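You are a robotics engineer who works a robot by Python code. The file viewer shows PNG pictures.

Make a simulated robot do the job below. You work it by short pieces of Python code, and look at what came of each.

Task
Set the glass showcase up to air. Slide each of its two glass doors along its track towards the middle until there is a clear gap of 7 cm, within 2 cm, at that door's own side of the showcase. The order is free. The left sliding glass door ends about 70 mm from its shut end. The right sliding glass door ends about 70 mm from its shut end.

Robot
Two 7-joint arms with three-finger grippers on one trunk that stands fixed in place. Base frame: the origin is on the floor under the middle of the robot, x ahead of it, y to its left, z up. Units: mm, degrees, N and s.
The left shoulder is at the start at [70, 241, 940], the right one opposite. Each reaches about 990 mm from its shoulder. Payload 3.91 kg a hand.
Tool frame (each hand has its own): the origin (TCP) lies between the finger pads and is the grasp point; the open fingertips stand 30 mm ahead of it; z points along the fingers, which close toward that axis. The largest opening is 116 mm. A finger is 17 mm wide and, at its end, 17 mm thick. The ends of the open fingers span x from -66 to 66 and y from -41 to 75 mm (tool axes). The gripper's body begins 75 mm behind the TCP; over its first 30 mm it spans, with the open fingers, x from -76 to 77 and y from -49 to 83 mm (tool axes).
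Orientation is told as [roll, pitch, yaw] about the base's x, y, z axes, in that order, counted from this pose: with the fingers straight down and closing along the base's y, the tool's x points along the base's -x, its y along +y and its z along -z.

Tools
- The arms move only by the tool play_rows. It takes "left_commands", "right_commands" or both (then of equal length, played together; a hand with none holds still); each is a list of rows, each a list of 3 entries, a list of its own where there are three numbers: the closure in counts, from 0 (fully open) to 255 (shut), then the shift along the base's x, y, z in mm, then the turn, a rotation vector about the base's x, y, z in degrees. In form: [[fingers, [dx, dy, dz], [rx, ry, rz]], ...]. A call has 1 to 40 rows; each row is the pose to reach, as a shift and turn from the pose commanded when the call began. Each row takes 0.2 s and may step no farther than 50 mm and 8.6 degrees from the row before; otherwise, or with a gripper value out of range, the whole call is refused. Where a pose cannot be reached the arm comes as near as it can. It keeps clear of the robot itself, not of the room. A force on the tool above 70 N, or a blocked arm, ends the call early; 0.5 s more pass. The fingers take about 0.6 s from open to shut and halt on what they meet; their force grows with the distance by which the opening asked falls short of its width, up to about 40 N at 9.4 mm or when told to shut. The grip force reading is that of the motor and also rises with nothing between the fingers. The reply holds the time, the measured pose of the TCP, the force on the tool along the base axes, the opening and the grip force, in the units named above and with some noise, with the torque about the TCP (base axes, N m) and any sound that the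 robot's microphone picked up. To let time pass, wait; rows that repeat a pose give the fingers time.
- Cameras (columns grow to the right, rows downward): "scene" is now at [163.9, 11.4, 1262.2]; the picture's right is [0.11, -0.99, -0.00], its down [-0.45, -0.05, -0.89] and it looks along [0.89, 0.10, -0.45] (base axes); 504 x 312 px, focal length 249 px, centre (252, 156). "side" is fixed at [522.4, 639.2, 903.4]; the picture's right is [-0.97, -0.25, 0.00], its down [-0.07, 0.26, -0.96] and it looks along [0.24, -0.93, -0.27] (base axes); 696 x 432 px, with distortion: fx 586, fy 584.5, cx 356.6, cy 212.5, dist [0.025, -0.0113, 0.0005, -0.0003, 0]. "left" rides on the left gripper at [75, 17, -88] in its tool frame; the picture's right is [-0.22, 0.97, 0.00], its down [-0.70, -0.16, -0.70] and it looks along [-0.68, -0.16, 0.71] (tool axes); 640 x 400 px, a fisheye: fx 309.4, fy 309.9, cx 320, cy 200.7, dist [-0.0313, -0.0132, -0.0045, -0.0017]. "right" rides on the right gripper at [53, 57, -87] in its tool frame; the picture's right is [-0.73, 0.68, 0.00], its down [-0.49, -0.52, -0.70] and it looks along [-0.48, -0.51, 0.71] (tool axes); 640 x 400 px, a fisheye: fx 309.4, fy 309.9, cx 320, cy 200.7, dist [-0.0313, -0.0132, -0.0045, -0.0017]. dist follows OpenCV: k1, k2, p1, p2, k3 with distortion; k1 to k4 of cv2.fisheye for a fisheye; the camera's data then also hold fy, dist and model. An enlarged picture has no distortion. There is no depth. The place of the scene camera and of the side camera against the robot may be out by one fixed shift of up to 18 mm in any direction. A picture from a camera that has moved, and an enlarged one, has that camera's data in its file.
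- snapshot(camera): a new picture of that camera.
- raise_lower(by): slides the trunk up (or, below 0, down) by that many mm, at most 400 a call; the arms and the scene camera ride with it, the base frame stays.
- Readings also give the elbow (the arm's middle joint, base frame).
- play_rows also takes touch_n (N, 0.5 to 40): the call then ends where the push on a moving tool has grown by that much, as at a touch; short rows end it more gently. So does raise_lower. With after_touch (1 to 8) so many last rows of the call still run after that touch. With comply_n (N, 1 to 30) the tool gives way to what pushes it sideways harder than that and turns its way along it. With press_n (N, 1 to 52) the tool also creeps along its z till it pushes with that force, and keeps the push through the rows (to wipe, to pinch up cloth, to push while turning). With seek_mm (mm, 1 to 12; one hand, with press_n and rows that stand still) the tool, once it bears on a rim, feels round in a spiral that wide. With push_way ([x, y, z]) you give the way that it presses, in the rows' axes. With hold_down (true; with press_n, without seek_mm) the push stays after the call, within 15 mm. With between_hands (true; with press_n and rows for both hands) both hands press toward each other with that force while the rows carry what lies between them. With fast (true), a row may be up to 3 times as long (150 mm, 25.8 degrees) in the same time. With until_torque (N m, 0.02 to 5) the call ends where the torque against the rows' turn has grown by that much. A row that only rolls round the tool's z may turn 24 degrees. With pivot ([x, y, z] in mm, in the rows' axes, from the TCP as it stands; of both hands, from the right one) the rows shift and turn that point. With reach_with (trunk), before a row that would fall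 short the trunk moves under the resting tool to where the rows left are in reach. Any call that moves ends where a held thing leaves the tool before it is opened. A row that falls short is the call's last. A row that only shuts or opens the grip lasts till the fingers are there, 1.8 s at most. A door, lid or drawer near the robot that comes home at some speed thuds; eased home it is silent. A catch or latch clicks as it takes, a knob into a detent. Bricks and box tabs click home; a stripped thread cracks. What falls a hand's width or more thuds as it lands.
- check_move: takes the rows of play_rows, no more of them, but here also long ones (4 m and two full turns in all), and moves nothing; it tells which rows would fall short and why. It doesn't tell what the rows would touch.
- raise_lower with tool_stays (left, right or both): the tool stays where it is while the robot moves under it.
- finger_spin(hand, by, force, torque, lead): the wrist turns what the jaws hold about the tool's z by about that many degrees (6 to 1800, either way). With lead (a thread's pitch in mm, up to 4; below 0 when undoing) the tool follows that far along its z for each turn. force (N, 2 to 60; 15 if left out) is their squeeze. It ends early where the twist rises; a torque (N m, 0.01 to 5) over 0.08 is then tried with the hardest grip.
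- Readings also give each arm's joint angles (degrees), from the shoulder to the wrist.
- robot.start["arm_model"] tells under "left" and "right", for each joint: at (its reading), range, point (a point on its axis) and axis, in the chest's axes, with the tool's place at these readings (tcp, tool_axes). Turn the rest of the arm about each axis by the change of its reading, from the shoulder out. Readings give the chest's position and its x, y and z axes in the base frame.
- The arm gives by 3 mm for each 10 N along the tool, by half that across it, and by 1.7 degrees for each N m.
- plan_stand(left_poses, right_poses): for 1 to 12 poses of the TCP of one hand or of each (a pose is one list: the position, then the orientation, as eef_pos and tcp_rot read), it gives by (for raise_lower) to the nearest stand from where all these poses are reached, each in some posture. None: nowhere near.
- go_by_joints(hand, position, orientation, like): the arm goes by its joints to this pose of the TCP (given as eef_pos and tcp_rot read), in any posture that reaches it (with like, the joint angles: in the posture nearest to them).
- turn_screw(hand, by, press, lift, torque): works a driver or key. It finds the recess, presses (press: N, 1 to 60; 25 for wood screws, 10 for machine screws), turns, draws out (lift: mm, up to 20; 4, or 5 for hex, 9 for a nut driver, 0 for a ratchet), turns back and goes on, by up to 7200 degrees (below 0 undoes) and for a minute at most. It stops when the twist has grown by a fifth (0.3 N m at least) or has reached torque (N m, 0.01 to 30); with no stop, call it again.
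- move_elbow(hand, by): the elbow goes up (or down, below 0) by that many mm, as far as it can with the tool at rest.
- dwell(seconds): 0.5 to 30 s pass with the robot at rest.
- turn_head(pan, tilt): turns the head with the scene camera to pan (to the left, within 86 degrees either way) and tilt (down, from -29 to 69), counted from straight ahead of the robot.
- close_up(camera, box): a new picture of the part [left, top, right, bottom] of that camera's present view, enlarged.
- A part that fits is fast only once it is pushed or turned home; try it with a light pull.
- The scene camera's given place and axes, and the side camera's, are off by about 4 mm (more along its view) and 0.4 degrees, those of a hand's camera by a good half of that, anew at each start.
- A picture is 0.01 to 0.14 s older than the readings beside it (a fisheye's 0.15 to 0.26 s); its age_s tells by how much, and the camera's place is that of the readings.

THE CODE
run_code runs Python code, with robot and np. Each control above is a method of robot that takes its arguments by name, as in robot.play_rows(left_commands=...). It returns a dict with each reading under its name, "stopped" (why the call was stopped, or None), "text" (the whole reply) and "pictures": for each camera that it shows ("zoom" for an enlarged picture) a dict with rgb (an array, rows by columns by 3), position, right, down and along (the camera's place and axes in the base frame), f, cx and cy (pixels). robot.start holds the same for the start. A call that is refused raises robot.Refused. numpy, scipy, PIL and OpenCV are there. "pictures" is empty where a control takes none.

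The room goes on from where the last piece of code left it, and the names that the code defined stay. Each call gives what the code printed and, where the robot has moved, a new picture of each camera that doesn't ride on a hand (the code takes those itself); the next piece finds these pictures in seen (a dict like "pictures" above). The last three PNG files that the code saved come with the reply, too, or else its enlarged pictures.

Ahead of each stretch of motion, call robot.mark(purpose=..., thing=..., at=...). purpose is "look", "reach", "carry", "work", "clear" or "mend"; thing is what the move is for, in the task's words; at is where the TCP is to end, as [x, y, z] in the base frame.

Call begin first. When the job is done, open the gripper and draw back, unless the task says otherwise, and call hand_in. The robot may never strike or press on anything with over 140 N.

Request:
begin()

```text
The code runs in /workdir/runs/start0.
time_s: 0.0
left_eef_pos: [684.6, 192.1, 859.4]
left_tcp_rot: [0.0, 0.1, 0.1]
left_wrist_force: [0.2, -0.2, -0.3]
left_wrist_torque: [0.04, 0.0, -0.01]
left_width: 115.9
left_grip_force: 0.0
left_joint angles: [144.0, -0.4, 6.1, 78.8, 18.0, -76.8, 28.4]
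left_elbow: [312.2, 234.9, 1221.7]
right_eef_pos: [630.5, -363.1, 795.1]
right_tcp_rot: [0.1, -0.1, 0.0]
right_wrist_force: [0.0, 0.0, -0.7]
right_wrist_torque: [-0.02, 0.02, -0.02]
right_width: 116.1
right_grip_force: 0.1
right_joint angles: [146.9, 12.0, -5.5, 91.9, 8.4, -63.1, 10.9]
right_elbow: [293.0, -321.0, 1226.2]
trunk travel left (down, up): [-477.0, 363.0]
chest position: [3.8, -0.2, 939.8]
chest axes: [[1.0, -0.0002, -0.0045], [0.0002, 1.0, 0.0006], [0.0045, -0.0006, 1.0]]
head pan, tilt: [6.4, 26.5]
at 0 s; pictures: scene, side
```

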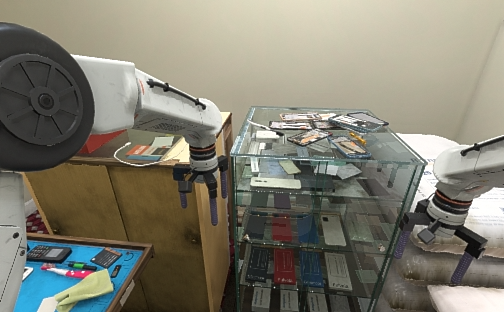

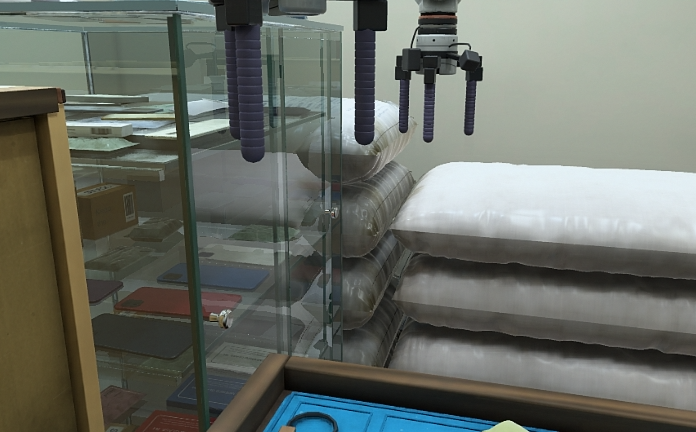

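```python
from PIL import Image
import cv2, json
print(robot.start.keys())
for k,p in robot.start['pictures'].items():
    print(k,{a:b for a,b in p.items() if a!='rgb'})
print(robot.start['arm_model'])
def save(p,name,s=1):
    im=Image.fromarray(np.asarray(p['rgb']).astype(np.uint8))
    if s!=1: im=im.resize((int(im.width*s),int(im.height*s)),Image.LANCZOS)
    im.save(name)
z1=robot.close_up(camera='scene',box=[210,90,450,312])
print(z1['text'])
z1=z1['pictures']['zoom']; print(z1['rgb'].shape,{a:b for a,b in z1.items() if a!='rgb'})
save(z1,'a.png')
z2=robot.close_up(camera='side',box=[150,0,400,432])['pictures']['zoom']; save(z2,'b.png')
```

```text
dict_keys(['stopped', 'text', 'time_s', 'left_eef_pos', 'left_tcp_rot', 'left_wrist_force', 'left_wrist_torque', 'left_width', 'left_grip_force', 'left_joint angles', 'left_elbow', 'right_eef_pos', 'right_tcp_rot', 'right_wrist_force', 'right_wrist_torque', 'right_width', 'right_grip_force', 'right_joint angles', 'right_elbow', 'trunk travel left (down, up)', 'chest position', 'chest axes', 'head pan, tilt', 'pictures', 'arm_model'])
scene {'position': array([ 163.9,   11.4, 1262.2]), 'right': array([ 0.1113, -0.9938, -0.0011]), 'down': array([-0.4476, -0.0491, -0.8929]), 'along': array([ 0.8873,  0.0998, -0.4503]), 'f': 249.0, 'cx': 252.0, 'cy': 156.0, 'age_s': 0.05}
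right {'position': array([ 577.2, -306.1,  883. ]), 'right': array([ 0.7316,  0.6817, -0.0018]), 'down': array([ 0.4874, -0.5213,  0.7004]), 'along': array([ 0.4766, -0.5133, -0.7137]), 'f': 309.4, 'cx': 320.0, 'cy': 200.7, 'fy': 309.9, 'dist': array([-0.0313, -0.0132, -0.0045, -0.0017]), 'model': 'fisheye', 'age_s': 0.173}
left {'position': array([609.1, 209.1, 946.6]), 'right': array([2.257e-01, 9.742e-01, 3.000e-04]), 'down': array([ 0.6958, -0.1613,  0.7   ]), 'along': array([ 0.6819, -0.1579, -0.7142]), 'f': 309.4, 'cx': 320.0, 'cy': 200.7, 'fy': 309.9, 'dist': array([-0.0313, -0.0132, -0.0045, -0.0017]), 'model': 'fisheye', 'age_s': 0.175}
side {'position': array([522.4, 639.2, 903.4]), 'right': array([-0.9682, -0.2503,  0.    ]), 'down': array([-0.0667,  0.258 , -0.9639]), 'along': array([ 0.2412, -0.9332, -0.2664]), 'f': 586.0, 'cx': 356.6, 'cy': 212.5, 'fy': 584.5, 'dist': array([ 0.025 , -0.0113,  0.0005, -0.0003,  0.    ]), 'model': 'radial', 'age_s': 0.043}
{'left': {'at': [143.97, -0.45, 6.13, 78.84, 18.04, -76.84, 28.36], 'range': [[-66.0, 170.0], [-23.0, 147.0], [-147.0, 147.0], [2.0, 144.0], [-164.0, 164.0], [-164.0, 164.0], [-172.0, 172.0]], 'point': [[65.8, 165.6, 0.6], [65.8, 241.6, 0.5], [130.7, 240.7, 90.6], [308.4, 235.4, 281.9], [434.8, 222.5, 259.8], [674.5, 194.3, 150.1], [674.9, 194.2, 95.1]], 'axis': [[0.0, -1.0, 0.0006], [-0.8113, 0.0004, 0.5846], [-0.5845, 0.0073, -0.8113], [0.0912, 0.9942, -0.0568], [-0.9041, 0.1066, 0.4137], [-0.4154, -0.7617, 0.4973], [-0.0079, 0.0005, 1.0]], 'slides': [False, False, False, False, False, False, False], 'tcp': [676.2, 194.1, -74.9], 'tool_axes': [[-1.0, 0.0003, -0.0079], [0.0003, 1.0, -0.0005], [0.0079, -0.0005, -1.0]]}, 'right': {'at': [146.91, 12.04, -5.53, 91.86, 8.43, -63.07, 10.87], 'range': [[-66.0, 170.0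], [-23.0, 147.0], [-147.0, 147.0], [2.0, 144.0], [-164.0, 164.0], [-164.0, 164.0], [-172.0, 172.0]], 'point': [[65.8, -164.5, 0.8], [65.8, -240.4, 0.8], [124.7, -263.5, 92.1], [289.0, -320.5, 286.9], [407.8, -338.4, 240.3], [622.0, -361.6, 85.7], [622.4, -361.7, 30.7]], 'axis': [[0.0, -1.0, 0.0006], [0.8402, -0.0003, -0.5423], [0.5303, -0.2081, 0.8218], [0.1936, 0.9735, 0.1216], [0.8078, -0.0878, -0.5829], [0.1675, -0.851, -0.4977], [0.0083, -0.0012, -1.0]], 'slides': [False, False, False, False, False, False, False], 'tcp': [623.9, -361.9, -139.3], 'tool_axes': [[-1.0, -0.0001, -0.0083], [-0.0001, 1.0, -0.0012], [0.0083, -0.0012, -1.0]]}}
1.41 times; it has an f, cx and cy of its own
(312, 504, 3) {'position': array([ 163.9,   11.4, 1262.2]), 'right': array([ 0.1113, -0.9938, -0.0011]), 'down': array([-0.4476, -0.0491, -0.8929]), 'along': array([ 0.8873,  0.0998, -0.4503]), 'f': 350.0, 'cx': 149.8, 'cy': 92.8, 'age_s': 0.05}
at 0 s; pictures: a.png, b.png
```

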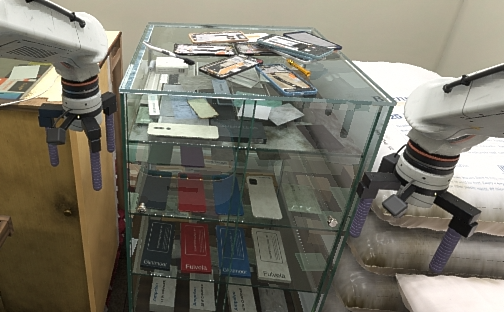

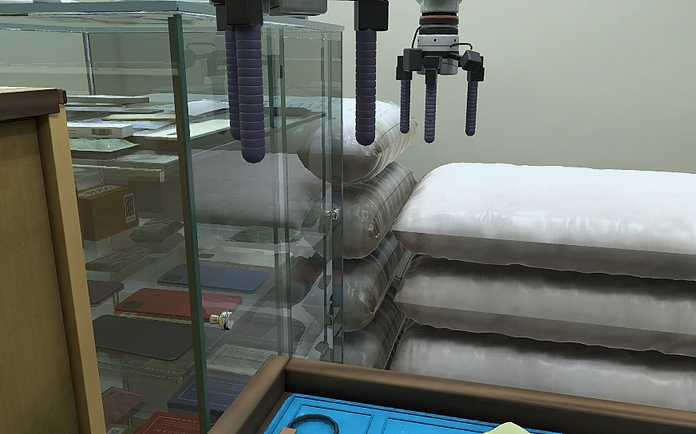

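```python
def cu(cam,box,name=None,s=1):
    z=robot.close_up(camera=cam,box=box)['pictures']['zoom']
    if name: save(z,name,s)
    return z
def tile(ps,name,cols=2,s=1):
    ims=[Image.fromarray(np.asarray(p['rgb']).astype(np.uint8)) for p in ps]
    ims=[im.resize((int(im.width*s),int(im.height*s)),Image.LANCZOS) for im in ims]
    w=max(i.width for i in ims);h=max(i.height for i in ims)
    rows=(len(ims)+cols-1)//cols
    T=Image.new('RGB',(w*cols,h*rows))
    for i,im in enumerate(ims): T.paste(im,((i%cols)*w,(i//cols)*h))
    T.save(name)
sL=cu('scene',[205,213,289,265]); sR=cu('scene',[340,222,424,274])
dL=cu('side',[165,284,281,356]); dR=cu('side',[273,177,389,249])
tile([sL,sR,dL,dR],'a.png')
hl=robot.snapshot(camera='left')['pictures']['left']; hr=robot.snapshot(camera='right')['pictures']['right']
save(hl,'b.png',2); save(hr,'c.png',2)
```

```text
at 0 s; pictures: a.png, b.png, c.png
```

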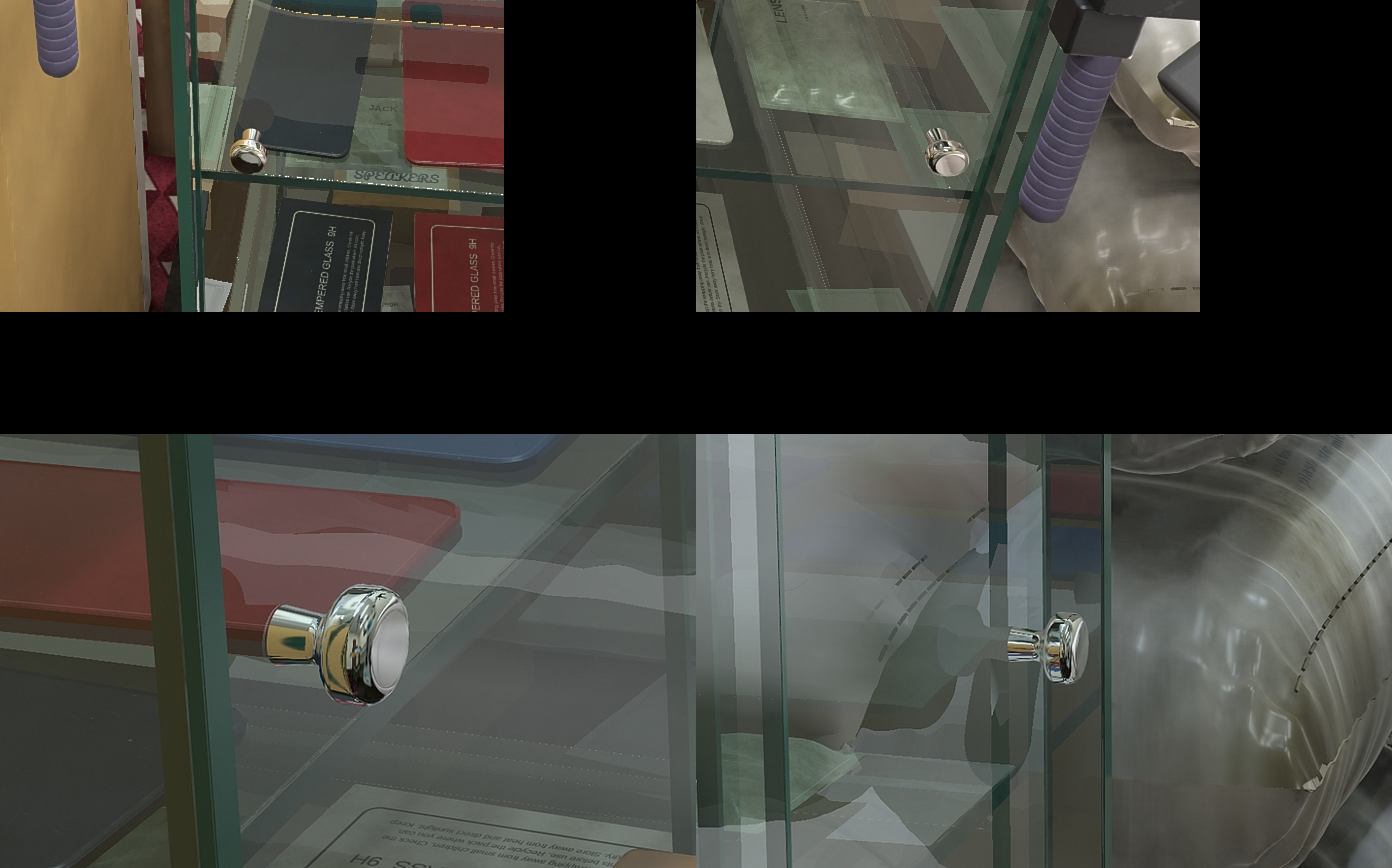

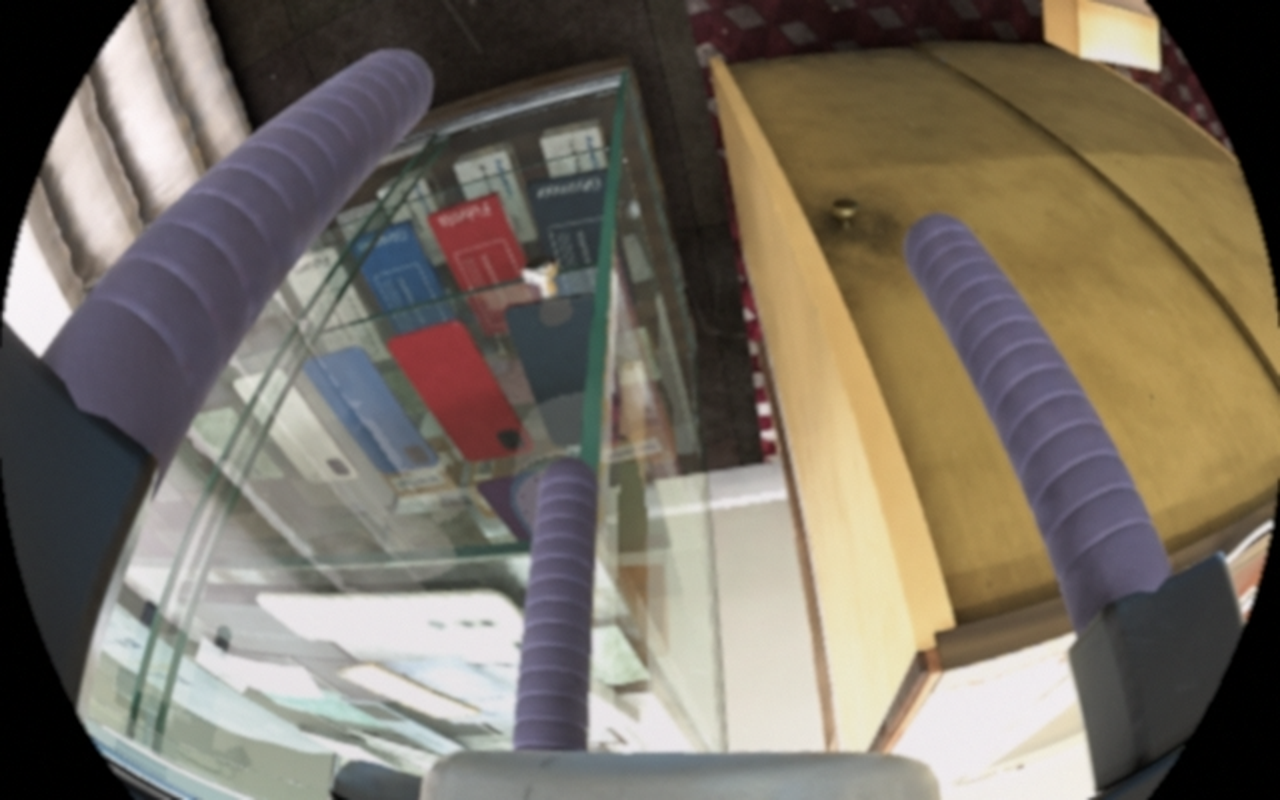

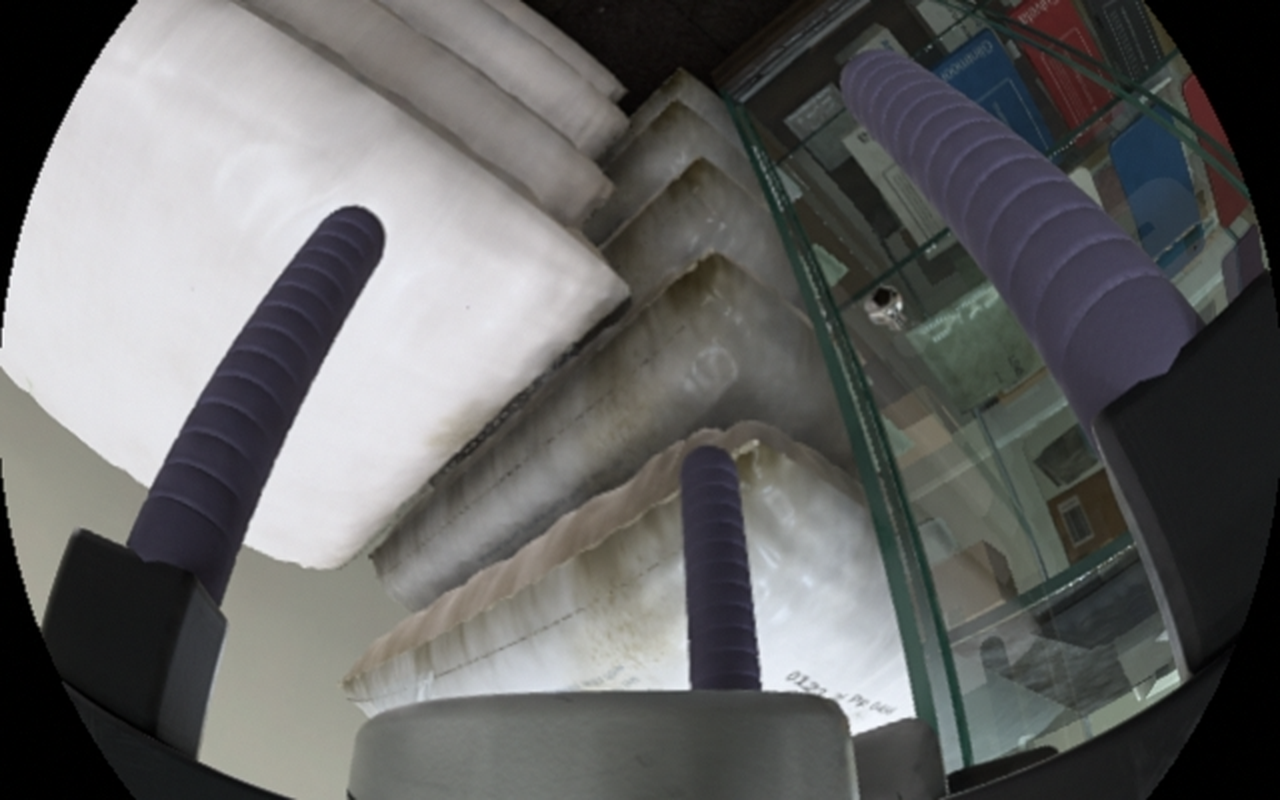

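```python
def ray(p,u,v):
    fx=p['f']; fy=p.get('fy',fx)
    K=np.array([[fx,0,p['cx']],[0,fy,p['cy']],[0,0,1.]])
    pt=np.array([[[u,v]]],float)
    m=p.get('model')
    if m=='fisheye': x,y=cv2.fisheye.undistortPoints(pt,K,np.array(p['dist'],float))[0,0]
    elif m=='radial': x,y=cv2.undistortPoints(pt,K,np.array(p['dist'],float))[0,0]
    else: x,y=(u-p['cx'])/fx,(v-p['cy'])/fy
    d=x*np.array(p['right'])+y*np.array(p['down'])+np.array(p['along'])
    return np.array(p['position'],float),d/np.linalg.norm(d)
def proj(p,P):
    fx=p['f']; fy=p.get('fy',fx)
    q=np.array(P,float)-p['position']; x,y,z=q@p['right'],q@p['down'],q@p['along']
    m=p.get('model')
    if m=='fisheye':
        r=np.hypot(x,y); th=np.arctan2(r,z); k=p['dist']
        td=th*(1+k[0]*th**2+k[1]*th**4+k[2]*th**6+k[3]*th**8)
        return np.array([p['cx']+fx*td*x/r,p['cy']+fy*td*y/r])
    x/=z;y/=z
    if m=='radial':
        k1,k2,p1,p2,k3=p['dist']; r2=x*x+y*y; c=1+k1*r2+k2*r2*r2+k3*r2**3
        x,y=x*c+2*p1*x*y+p2*(r2+2*x*x), y*c+p1*(r2+2*y*y)+2*p2*x*y
    return np.array([p['cx']+fx*x,p['cy']+fy*y])
def tri(*rays):
    A=np.zeros((3,3));b=np.zeros(3)
    for o,d in rays:
        M=np.eye(3)-np.outer(d,d);A+=M;b+=M@o
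    P=np.linalg.solve(A,b)
    return P.round(1),[round(float(np.linalg.norm(np.cross(P-o,d))),1) for o,d in rays]
def hit(r,ax,val):
    o,d=r; return (o+d*(val-o[ax])/d[ax]).round(1)
print('L head',tri(ray(sL,248,156),ray(dL,362,644-434)))
print('R head',tri(ray(sR,947-696,158),ray(dR,1066-696,648-434)))
print('L face',tri(ray(sL,248,160),ray(dL,388,648-434)))
print('R face',tri(ray(sR,952-696,165),ray(dR,1080-696,648-434)))
print('L base',tri(ray(sL,252,133),ray(dL,276,632-434)))
print('R base',tri(ray(sR,934-696,134),ray(dR,1010-696,644-434)))
hlz=cu('left',[215,105,325,174]); hrz=cu('right',[387,118,497,187])
tile([hlz,hrz],'a.png')
t1=cu('scene',[220,95,340,170]); t2=cu('scene',[330,95,450,170]); t3=cu('side',[130,0,250,75]); t4=cu('side',[250,0,370,75])
tile([t1,t2,t3,t4],'b.png')
```

```text
L head (array([806.3, 103.6, 615.6]), [4.6, 4.6])
R head (array([ 816.7, -352.3,  614. ]), [4.8, 4.8])
L face (array([802. , 103.1, 615.7]), [3.8, 3.8])
R face (array([ 812.4, -353.6,  613.8]), [5.1, 5.1])
L base (array([823.8, 103.6, 616.1]), [4.3, 4.3])
R base (array([ 834.1, -351. ,  614.3]), [5.0, 5.0])
at 0 s; pictures: a.png, b.png
```

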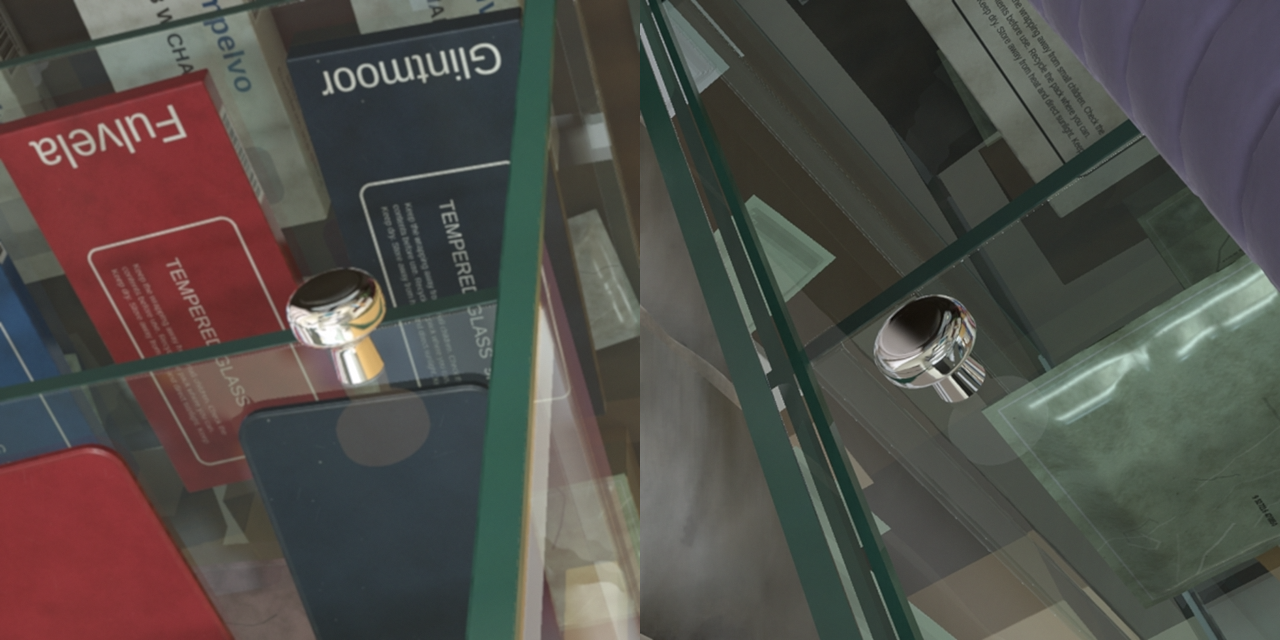

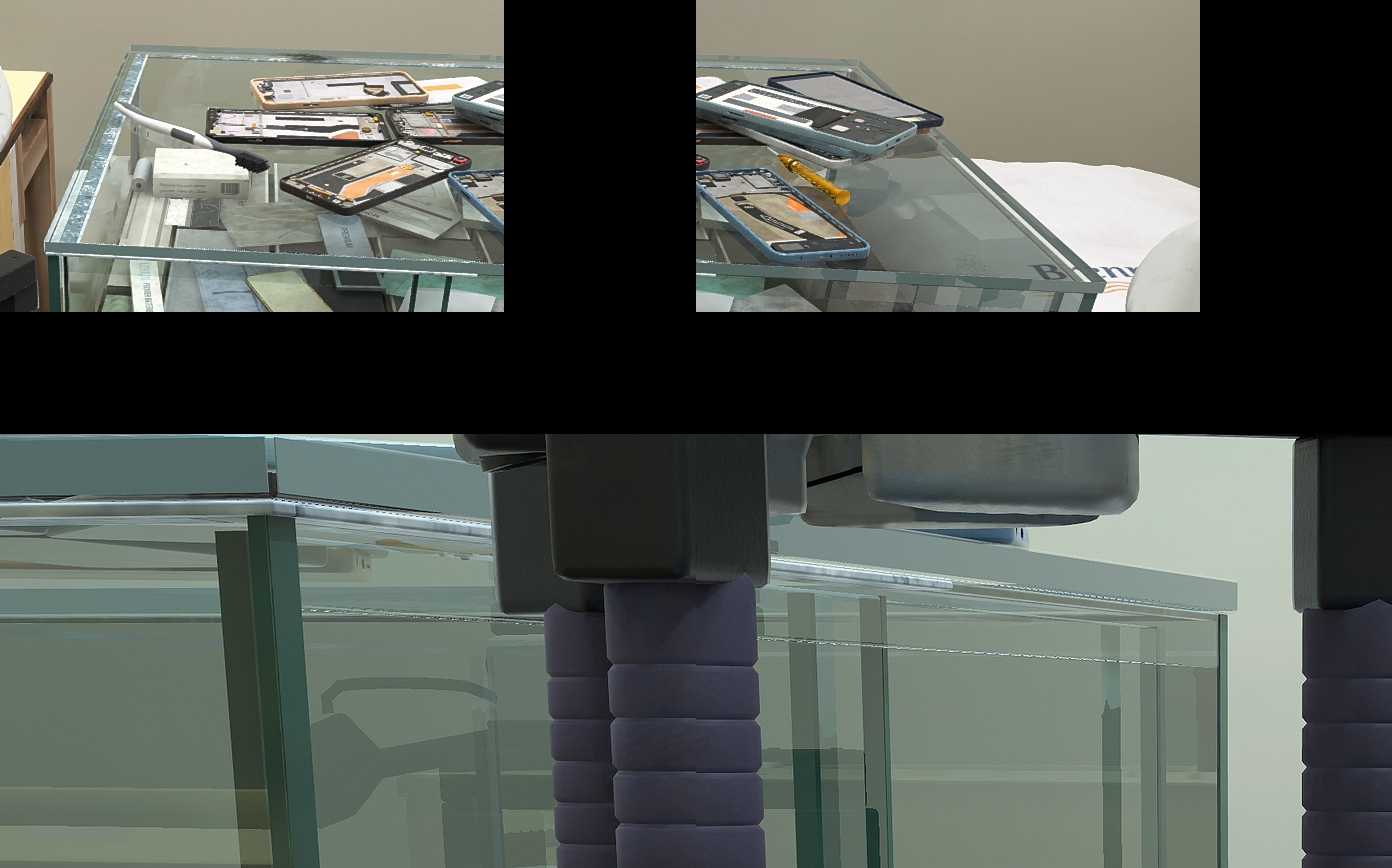

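```python
print(hlz['rgb'].shape,{a:b for a,b in hlz.items() if a!='rgb'})
rl=ray(hlz,335,308); rr=ray(hrz,926-640,342)
print('L head',tri(ray(sL,248,156),ray(dL,362,644-434),rl), tri(ray(sL,248,156),rl), tri(ray(dL,362,644-434),rl))
print('R head',tri(ray(sR,947-696,158),ray(dR,1066-696,648-434),rr), tri(ray(sR,947-696,158),rr), tri(ray(dR,1066-696,648-434),rr))
for z in (600,610,615,620,630): print(z,hit(rl,2,z),hit(rr,2,z))
print('TL',tri(ray(t1,45,241),ray(t3,272,437-434)))
print('TR',tri(ray(t2,1105-696,282),ray(t4,1237-696,583-434)))
for u,v in [(45,241),(132,45)]: print(hit(ray(t1,u,v),2,935))
for u,v in [(1105-696,282),(858-696,60)]: print(hit(ray(t2,u,v),2,935))
m1=cu('scene',[270,150,370,212]); m2=cu('scene',[260,250,360,312]); m3=cu('scene',[210,150,290,200]); m4=cu('scene',[370,150,450,200])
tile([m1,m2,m3,m4],'a.png',s=1.4)
```

```text
(640, 640, 3) {'position': array([609.1, 209.1, 946.6]), 'right': array([2.257e-01, 9.742e-01, 3.000e-04]), 'down': array([ 0.6958, -0.1613,  0.7   ]), 'along': array([ 0.6819, -0.1579, -0.7142]), 'f': 1661.1, 'cx': 611.9, 'cy': 670.0, 'age_s': 0.175}
L head (array([803. , 102.3, 615.7]), [2.5, 7.4, 5.7]) (array([793.7, 102.2, 621.8]), [0.0, 0.0]) (array([804.5, 100.9, 615.5]), [6.5, 6.5])
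R head (array([ 814.3, -351.7,  612.8]), [2.3, 7.4, 5.2]) (array([ 808.8, -350.8,  613.3]), [1.4, 1.4]) (array([ 815. , -351.4,  613.7]), [6.3, 6.3])
600 [806.1  95.1 600. ] [ 818.4 -353.3  600. ]
610 [800.4  98.4 610. ] [ 809.8 -351.6  610. ]
615 [797.6 100.  615. ] [ 805.6 -350.8  615. ]
620 [794.7 101.7 620. ] [ 801.3 -350.   620. ]
630 [789. 105. 630.] [ 792.8 -348.3  630. ]
TL (array([810.5, 149. , 943.4]), [2.6, 2.6])
TR (array([ 812.1, -396.7,  942.6]), [3.2, 3.2])
[821.9 150.9 935. ]
[1346.7  148.2  935. ]
[ 820.3 -403.6  935. ]
[1343.5 -398.4  935. ]
at 0 s; pictures: a.png
```

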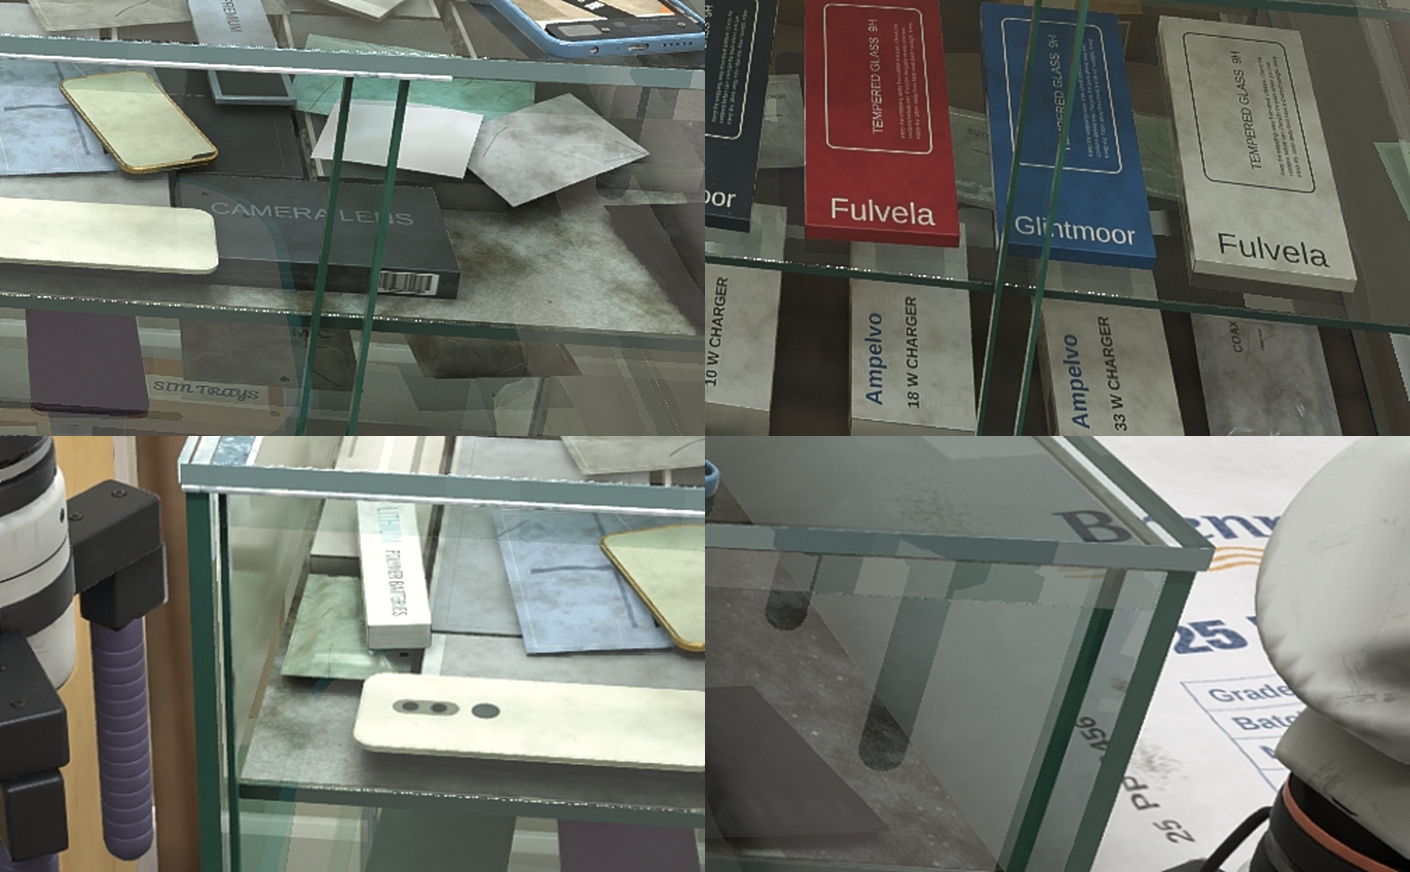

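```python
S=robot.start['pictures']['scene']; D=robot.start['pictures']['side']
print('table corner',tri(ray(S,152,245),ray(D,278,354)))
print('cupboard top corner',tri(ray(S,192,165),ray(D,60,89)), tri(ray(hl,930/2,655/2),ray(D,60,89)))
print('sack corner',tri(ray(hr,630/2,293/2),ray(D,392,232)), tri(ray(S,427,287),ray(D,392,232)))
for u,v in [(152,245),(108,312),(25,234)]: print(hit(ray(S,u,v),2,720))
for u,v in [(278,354),(208,432),(696,410)]: print(hit(ray(D,u,v),2,720))
save(S,'a.png',2.5); save(D,'b.png',2)
g1=cu('scene',[150,130,260,235]); g2=cu('scene',[385,180,504,300]); g3=cu('side',[380,0,520,150]); g4=cu('side',[190,0,410,170])
tile([g1,g2,g3,g4],'c.png')
```

```text
table corner (array([643.4, 347.5, 727.2]), [3.4, 3.4])
cupboard top corner (array([833.6, 278.9, 878. ]), [1.5, 1.5]) (array([839.1, 270.1, 873.4]), [2.8, 2.8])
sack corner (array([ 733.7, -480.5,  546.2]), [4.0, 4.0]) (array([ 734.2, -474.7,  547.6]), [2.9, 2.9])
[645.2 350.8 720. ]
[455.4 357.3 720. ]
[644.1 748.  720. ]
[652.7 331.6 720. ]
[657.2 412.7 720. ]
[417.4 330.8 720. ]
at 0 s; pictures: a.png, b.png, c.png
```

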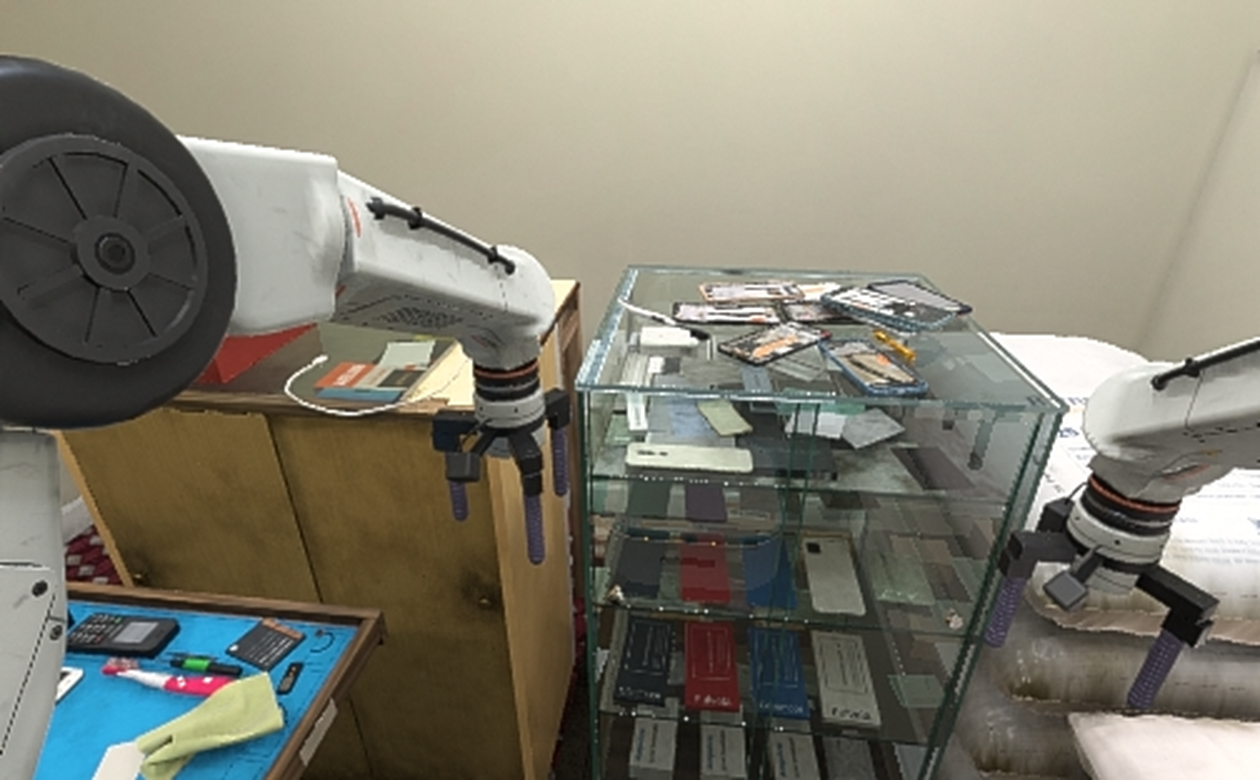

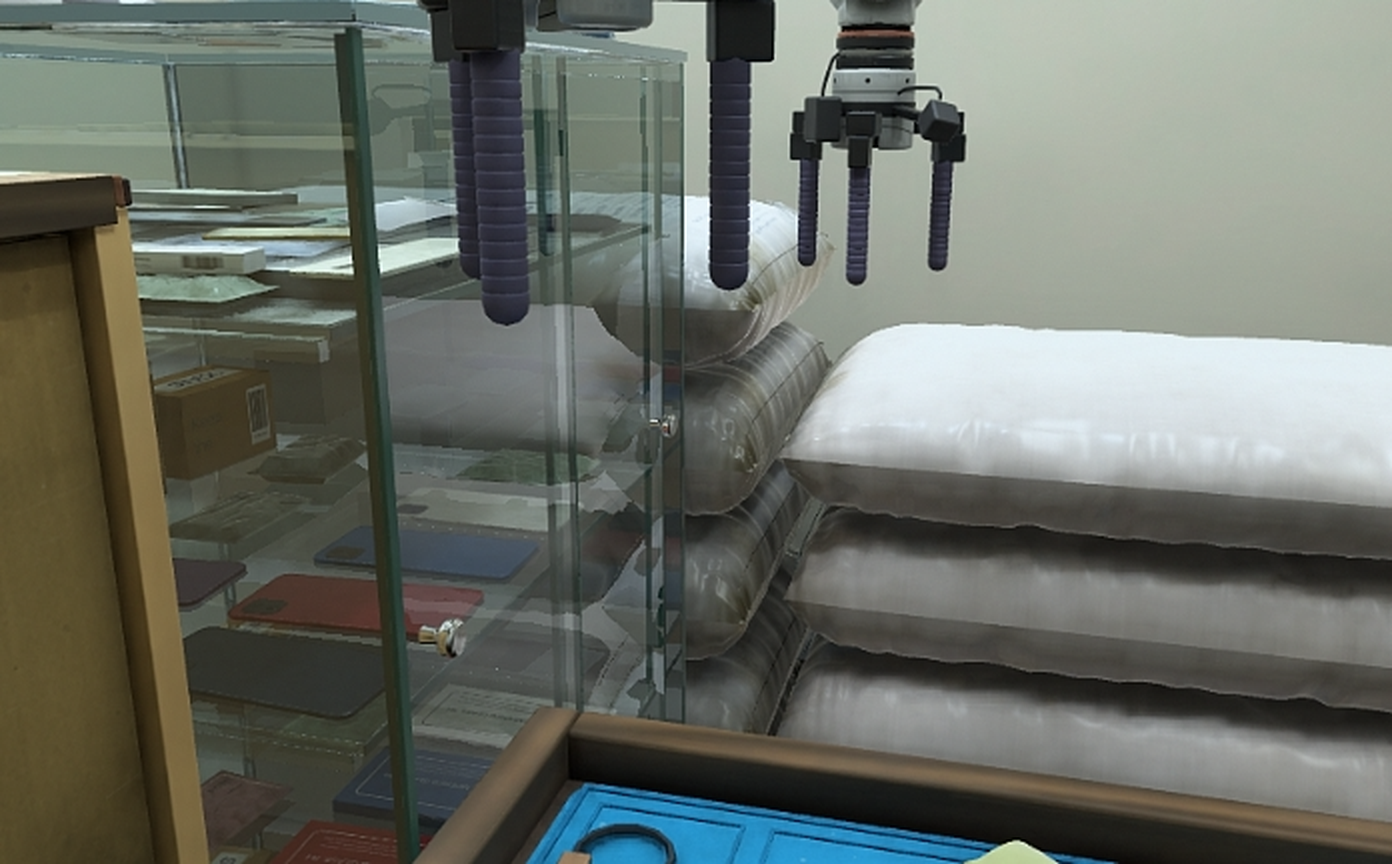

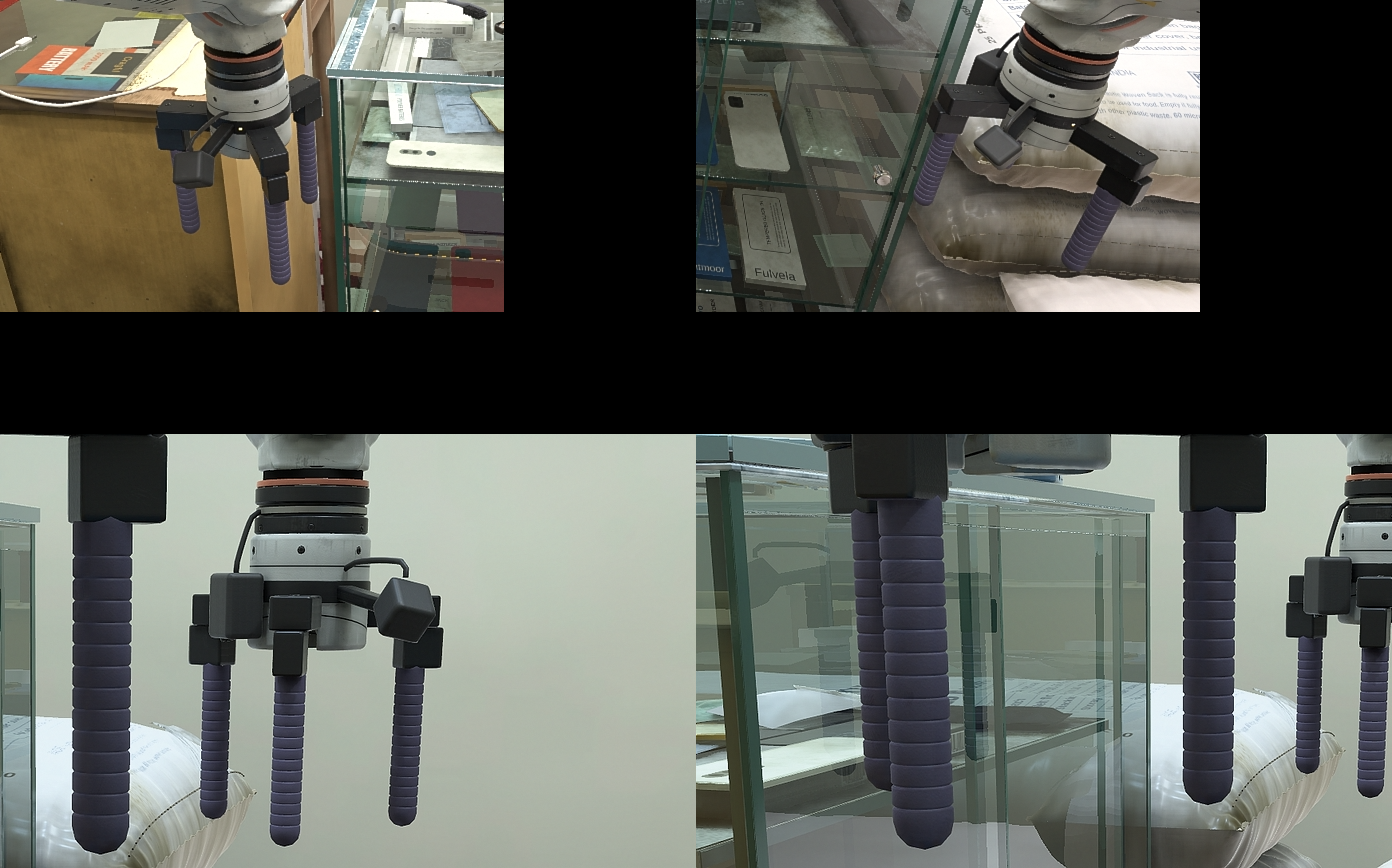

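```python
from scipy.spatial.transform import Rotation as Rot
R0=np.diag([-1.,1,-1])
def Rtool(rpy): return Rot.from_euler('xyz',rpy,degrees=True).as_matrix()@R0
def tips(st,h,z=30):
    r=st[h+'_width']/2+8.5; R=Rtool(st[h+'_tcp_rot'])
    return [np.array(st[h+'_eef_pos'])+R@np.array([r*np.cos(a),r*np.sin(a),z]) for a in np.radians([90,-30,210])]
st=robot.start
for nm,p,h,off in [('g1',g1,'left',(0,0)),('g2',g2,'right',(696,0)),('g3',g3,'right',(0,434)),('g4',g4,'left',(696,434))]:
    print(nm,p['f'],[(proj(p,t)+off).round(1) for t in tips(st,h,21.5)])
Ry=Rot.from_rotvec([0,-90,0],degrees=True)
def smooth(t): return t*t*(3-2*t)
def rows_to(dp,rot,n,g0,g1_,bulge=(0,0,0)):
    rv=rot.as_rotvec(degrees=True); out=[]
    for i in range(1,n+1):
        t=i/n; s=0.5*t+0.5*smooth(t)
        out.append([int(round(g0+(g1_-g0)*min(1,t*1.6))),(np.array(dp)*s+np.array(bulge)*4*s*(1-s)).tolist(),(rv*s).tolist()])
    return out
PL=np.array([730,101,617.]); PR=np.array([740,-350.5,616.])
for roll in (0,-30,-60,30,60):
    rotL=Rot.from_rotvec([roll,0,0],degrees=True)*Ry
    rowsL=rows_to(PL-st['left_eef_pos'],rotL,18,0,160); rowsR=rows_to(PR-st['right_eef_pos'],Ry,18,0,160)
    c=robot.check_move(left_commands=rowsL,right_commands=rowsR); print(roll,c['text'])
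print(c.keys())
```

```text
g1 739.9 [array([187.3, 223.3]), array([278.4, 274.3]), array([307.5, 193.5])]
g2 647.4 [array([929.5, 197.7]), array([1083.5,  263.9]), array([1011. ,  160.2])]
g3 1696.6 [array([313.3, 824.6]), array([430.2, 805.9]), array([238.9, 799.6])]
g4 1497.1 [array([964. , 810.1]), array([1245.6,  769.9]), array([920.8, 759.5])]
0 every row is in reach
-30 every row is in reach
-60 every row is in reach
30 every row is in reach
60 every row is in reach
dict_keys(['stopped', 'text', 'every row is in reach', 'pictures'])
at 0 s; pictures: scene, side
```

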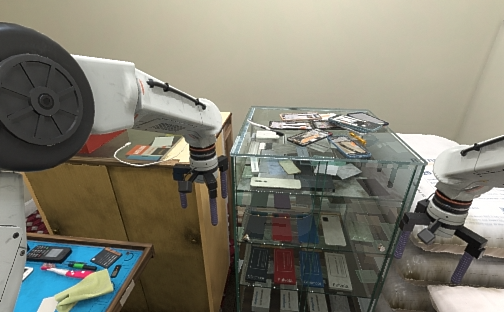

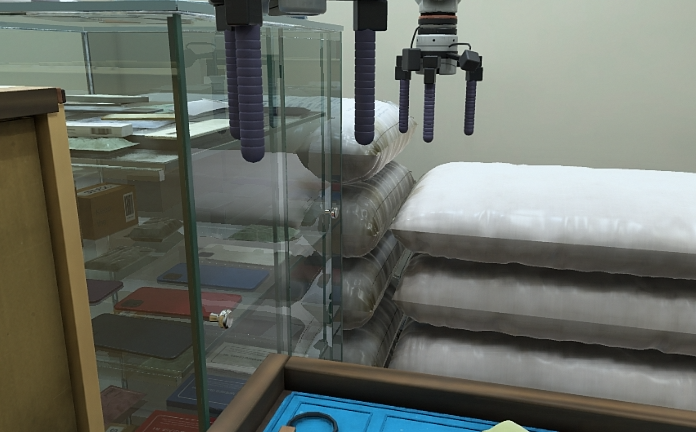

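```python
PL=np.array([735,101,617.]); PR=np.array([744,-350.5,616.])
RLt=(Rot.from_rotvec([-60,0,0],degrees=True)*Ry).as_matrix()@R0
RRt=Ry.as_matrix()@R0
rotL=Rot.from_matrix(RLt@Rtool(st['left_tcp_rot']).T); rotR=Rot.from_matrix(RRt@Rtool(st['right_tcp_rot']).T)
rowsL=rows_to(PL-st['left_eef_pos'],rotL,17,0,165); rowsR=rows_to(PR-st['right_eef_pos'],rotR,17,0,165)
c=robot.check_move(left_commands=rowsL,right_commands=rowsR); print(c['text'])
assert 'every row is in reach' in c['text']
robot.mark(purpose='reach',thing='knobs of the left and right sliding glass doors',at=PL.tolist())
r=robot.play_rows(left_commands=rowsL,right_commands=rowsR); print(r['text'])
hl2=robot.snapshot(camera='left')['pictures']['left']; hr2=robot.snapshot(camera='right')['pictures']['right']
tile([hl2,hr2],'a.png')
KL=np.array([797,101,617.]); KR=np.array([806,-350.5,616.])
print(proj(hl2,KL),proj(hr2,KR))
```

```text
every row is in reach
time_s: 4.7
left_eef_pos: [732.5, 101.3, 616.9]
left_tcp_rot: [-90.1, -30.4, 90.1]
left_wrist_force: [1.2, 0.3, 0.6]
left_wrist_torque: [-0.04, -0.01, 0.03]
left_width: 41.5
left_grip_force: 0.0
left_joint angles: [100.8, 1.9, 20.9, 95.9, -30.3, 103.3, 6.2]
left_elbow: [438.4, 241.6, 979.1]
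right_eef_pos: [743.4, -349.7, 615.9]
right_tcp_rot: [-75.9, -89.8, 75.7]
right_wrist_force: [-0.3, -0.1, -0.3]
right_wrist_torque: [-0.04, -0.01, -0.03]
right_width: 40.5
right_grip_force: 0.0
right_joint angles: [104.5, 20.4, 3.1, 95.3, -47.7, 95.4, -33.8]
right_elbow: [416.3, -366.2, 996.0]
left joints allow a turn about the tool's z of: [90.0, -200.0]
right joints allow a turn about the tool's z of: [230.0, -180.0]
trunk travel left (down, up): [-477.0, 363.0]
chest position: [4.0, -0.4, 939.8]
chest axes: [[1.0, 0.0, -0.0046], [0.0, 1.0, 0.0008], [0.0046, -0.0008, 1.0]]
head pan, tilt: [6.4, 26.5]
[320.42725419 103.68388001] [317.11193891 111.84599732]
at 5 s; pictures: scene, side, a.png
```

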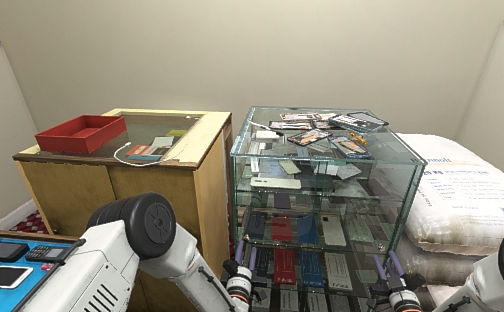

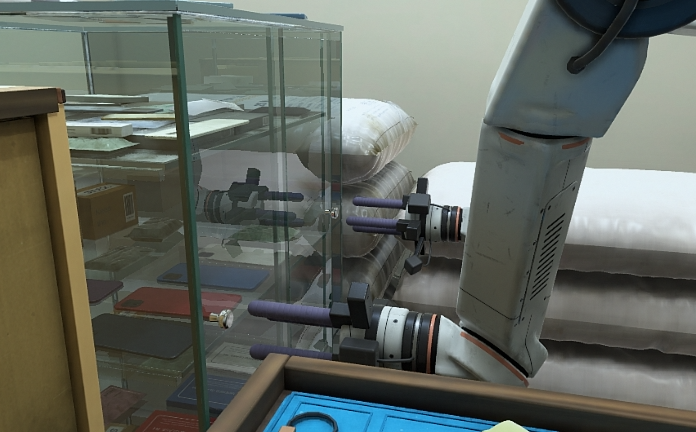

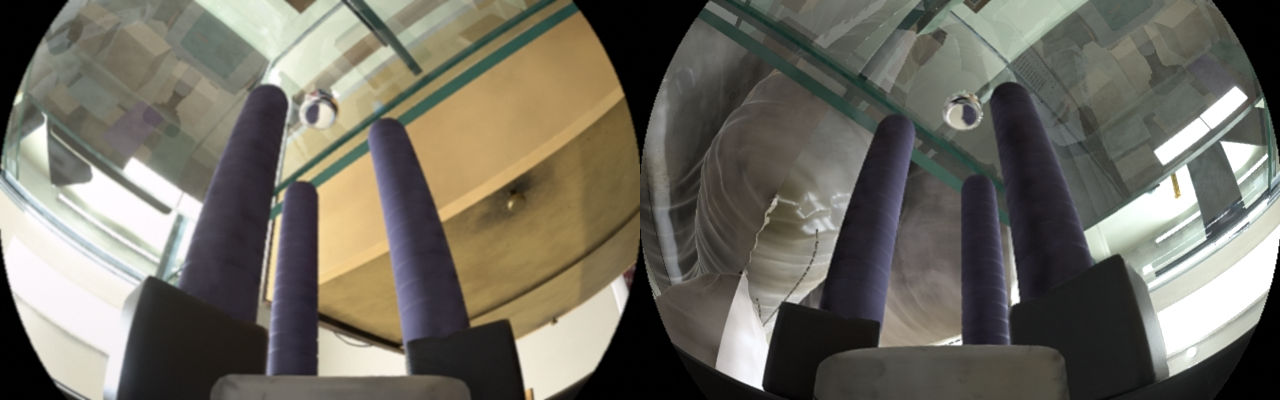

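```python
r1=r
hlz2=cu('left',[265,55,375,165]); hrz2=cu('right',[268,56,378,166])
tile([hlz2,hrz2],'a.png')
dL2=cu('side',[185,290,301,362]); dR2=cu('side',[290,177,406,249])
sL2=cu('scene',[205,222,289,274]); sR2=cu('scene',[345,232,429,284])
tile([dL2,dR2,sL2,sR2],'b.png')
for nm,p,h,off in [('dL2',dL2,'left',(0,0)),('dR2',dR2,'right',(696,0)),('sL2',sL2,'left',(0,434)),('sR2',sR2,'right',(696,434)),('hl',hlz2,'left',(0,0)),('hr',hrz2,'right',(640,0))]:
    print(nm,p['f'],[(proj(p,t)+off).round(1) for t in tips(r1,h,21.5)], (proj(p,KL if h=='left' else KR)+off).round(1))
before=cu('scene',[215,140,435,276],'c.png',2.5)
```

```text
dL2 3527.0 [array([504.7, 377.7]), array([590.8, 144.6]), array([494.4, 114.8])] [312.3 184.1]
dR2 3517.0 [array([1113.9,  259.2]), array([1148.9,  298.7]), array([1149.3,  141.4])] [1006.9  222.9]
sL2 1494.0 [array([214.7, 626.7]), array([293.1, 601.2]), array([213.3, 560.3])] [251.  538.2]
sR2 1494.0 [array([889.7, 590.6]), array([963.8, 631. ]), array([987.2, 564.1])] [920.6 534.9]
hl 1584.5 [array([681.1, 485.2]), array([ 56.3, 312.8]), array([236.1, 797.6])] [322.1 308.7]
hr 1586.3 [array([1189.3,  352.5]), array([578.1, 519.9]), array([1017.7,  820.3])] [927.3 349.5]
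at 5 s; pictures: a.png, b.png, c.png
```

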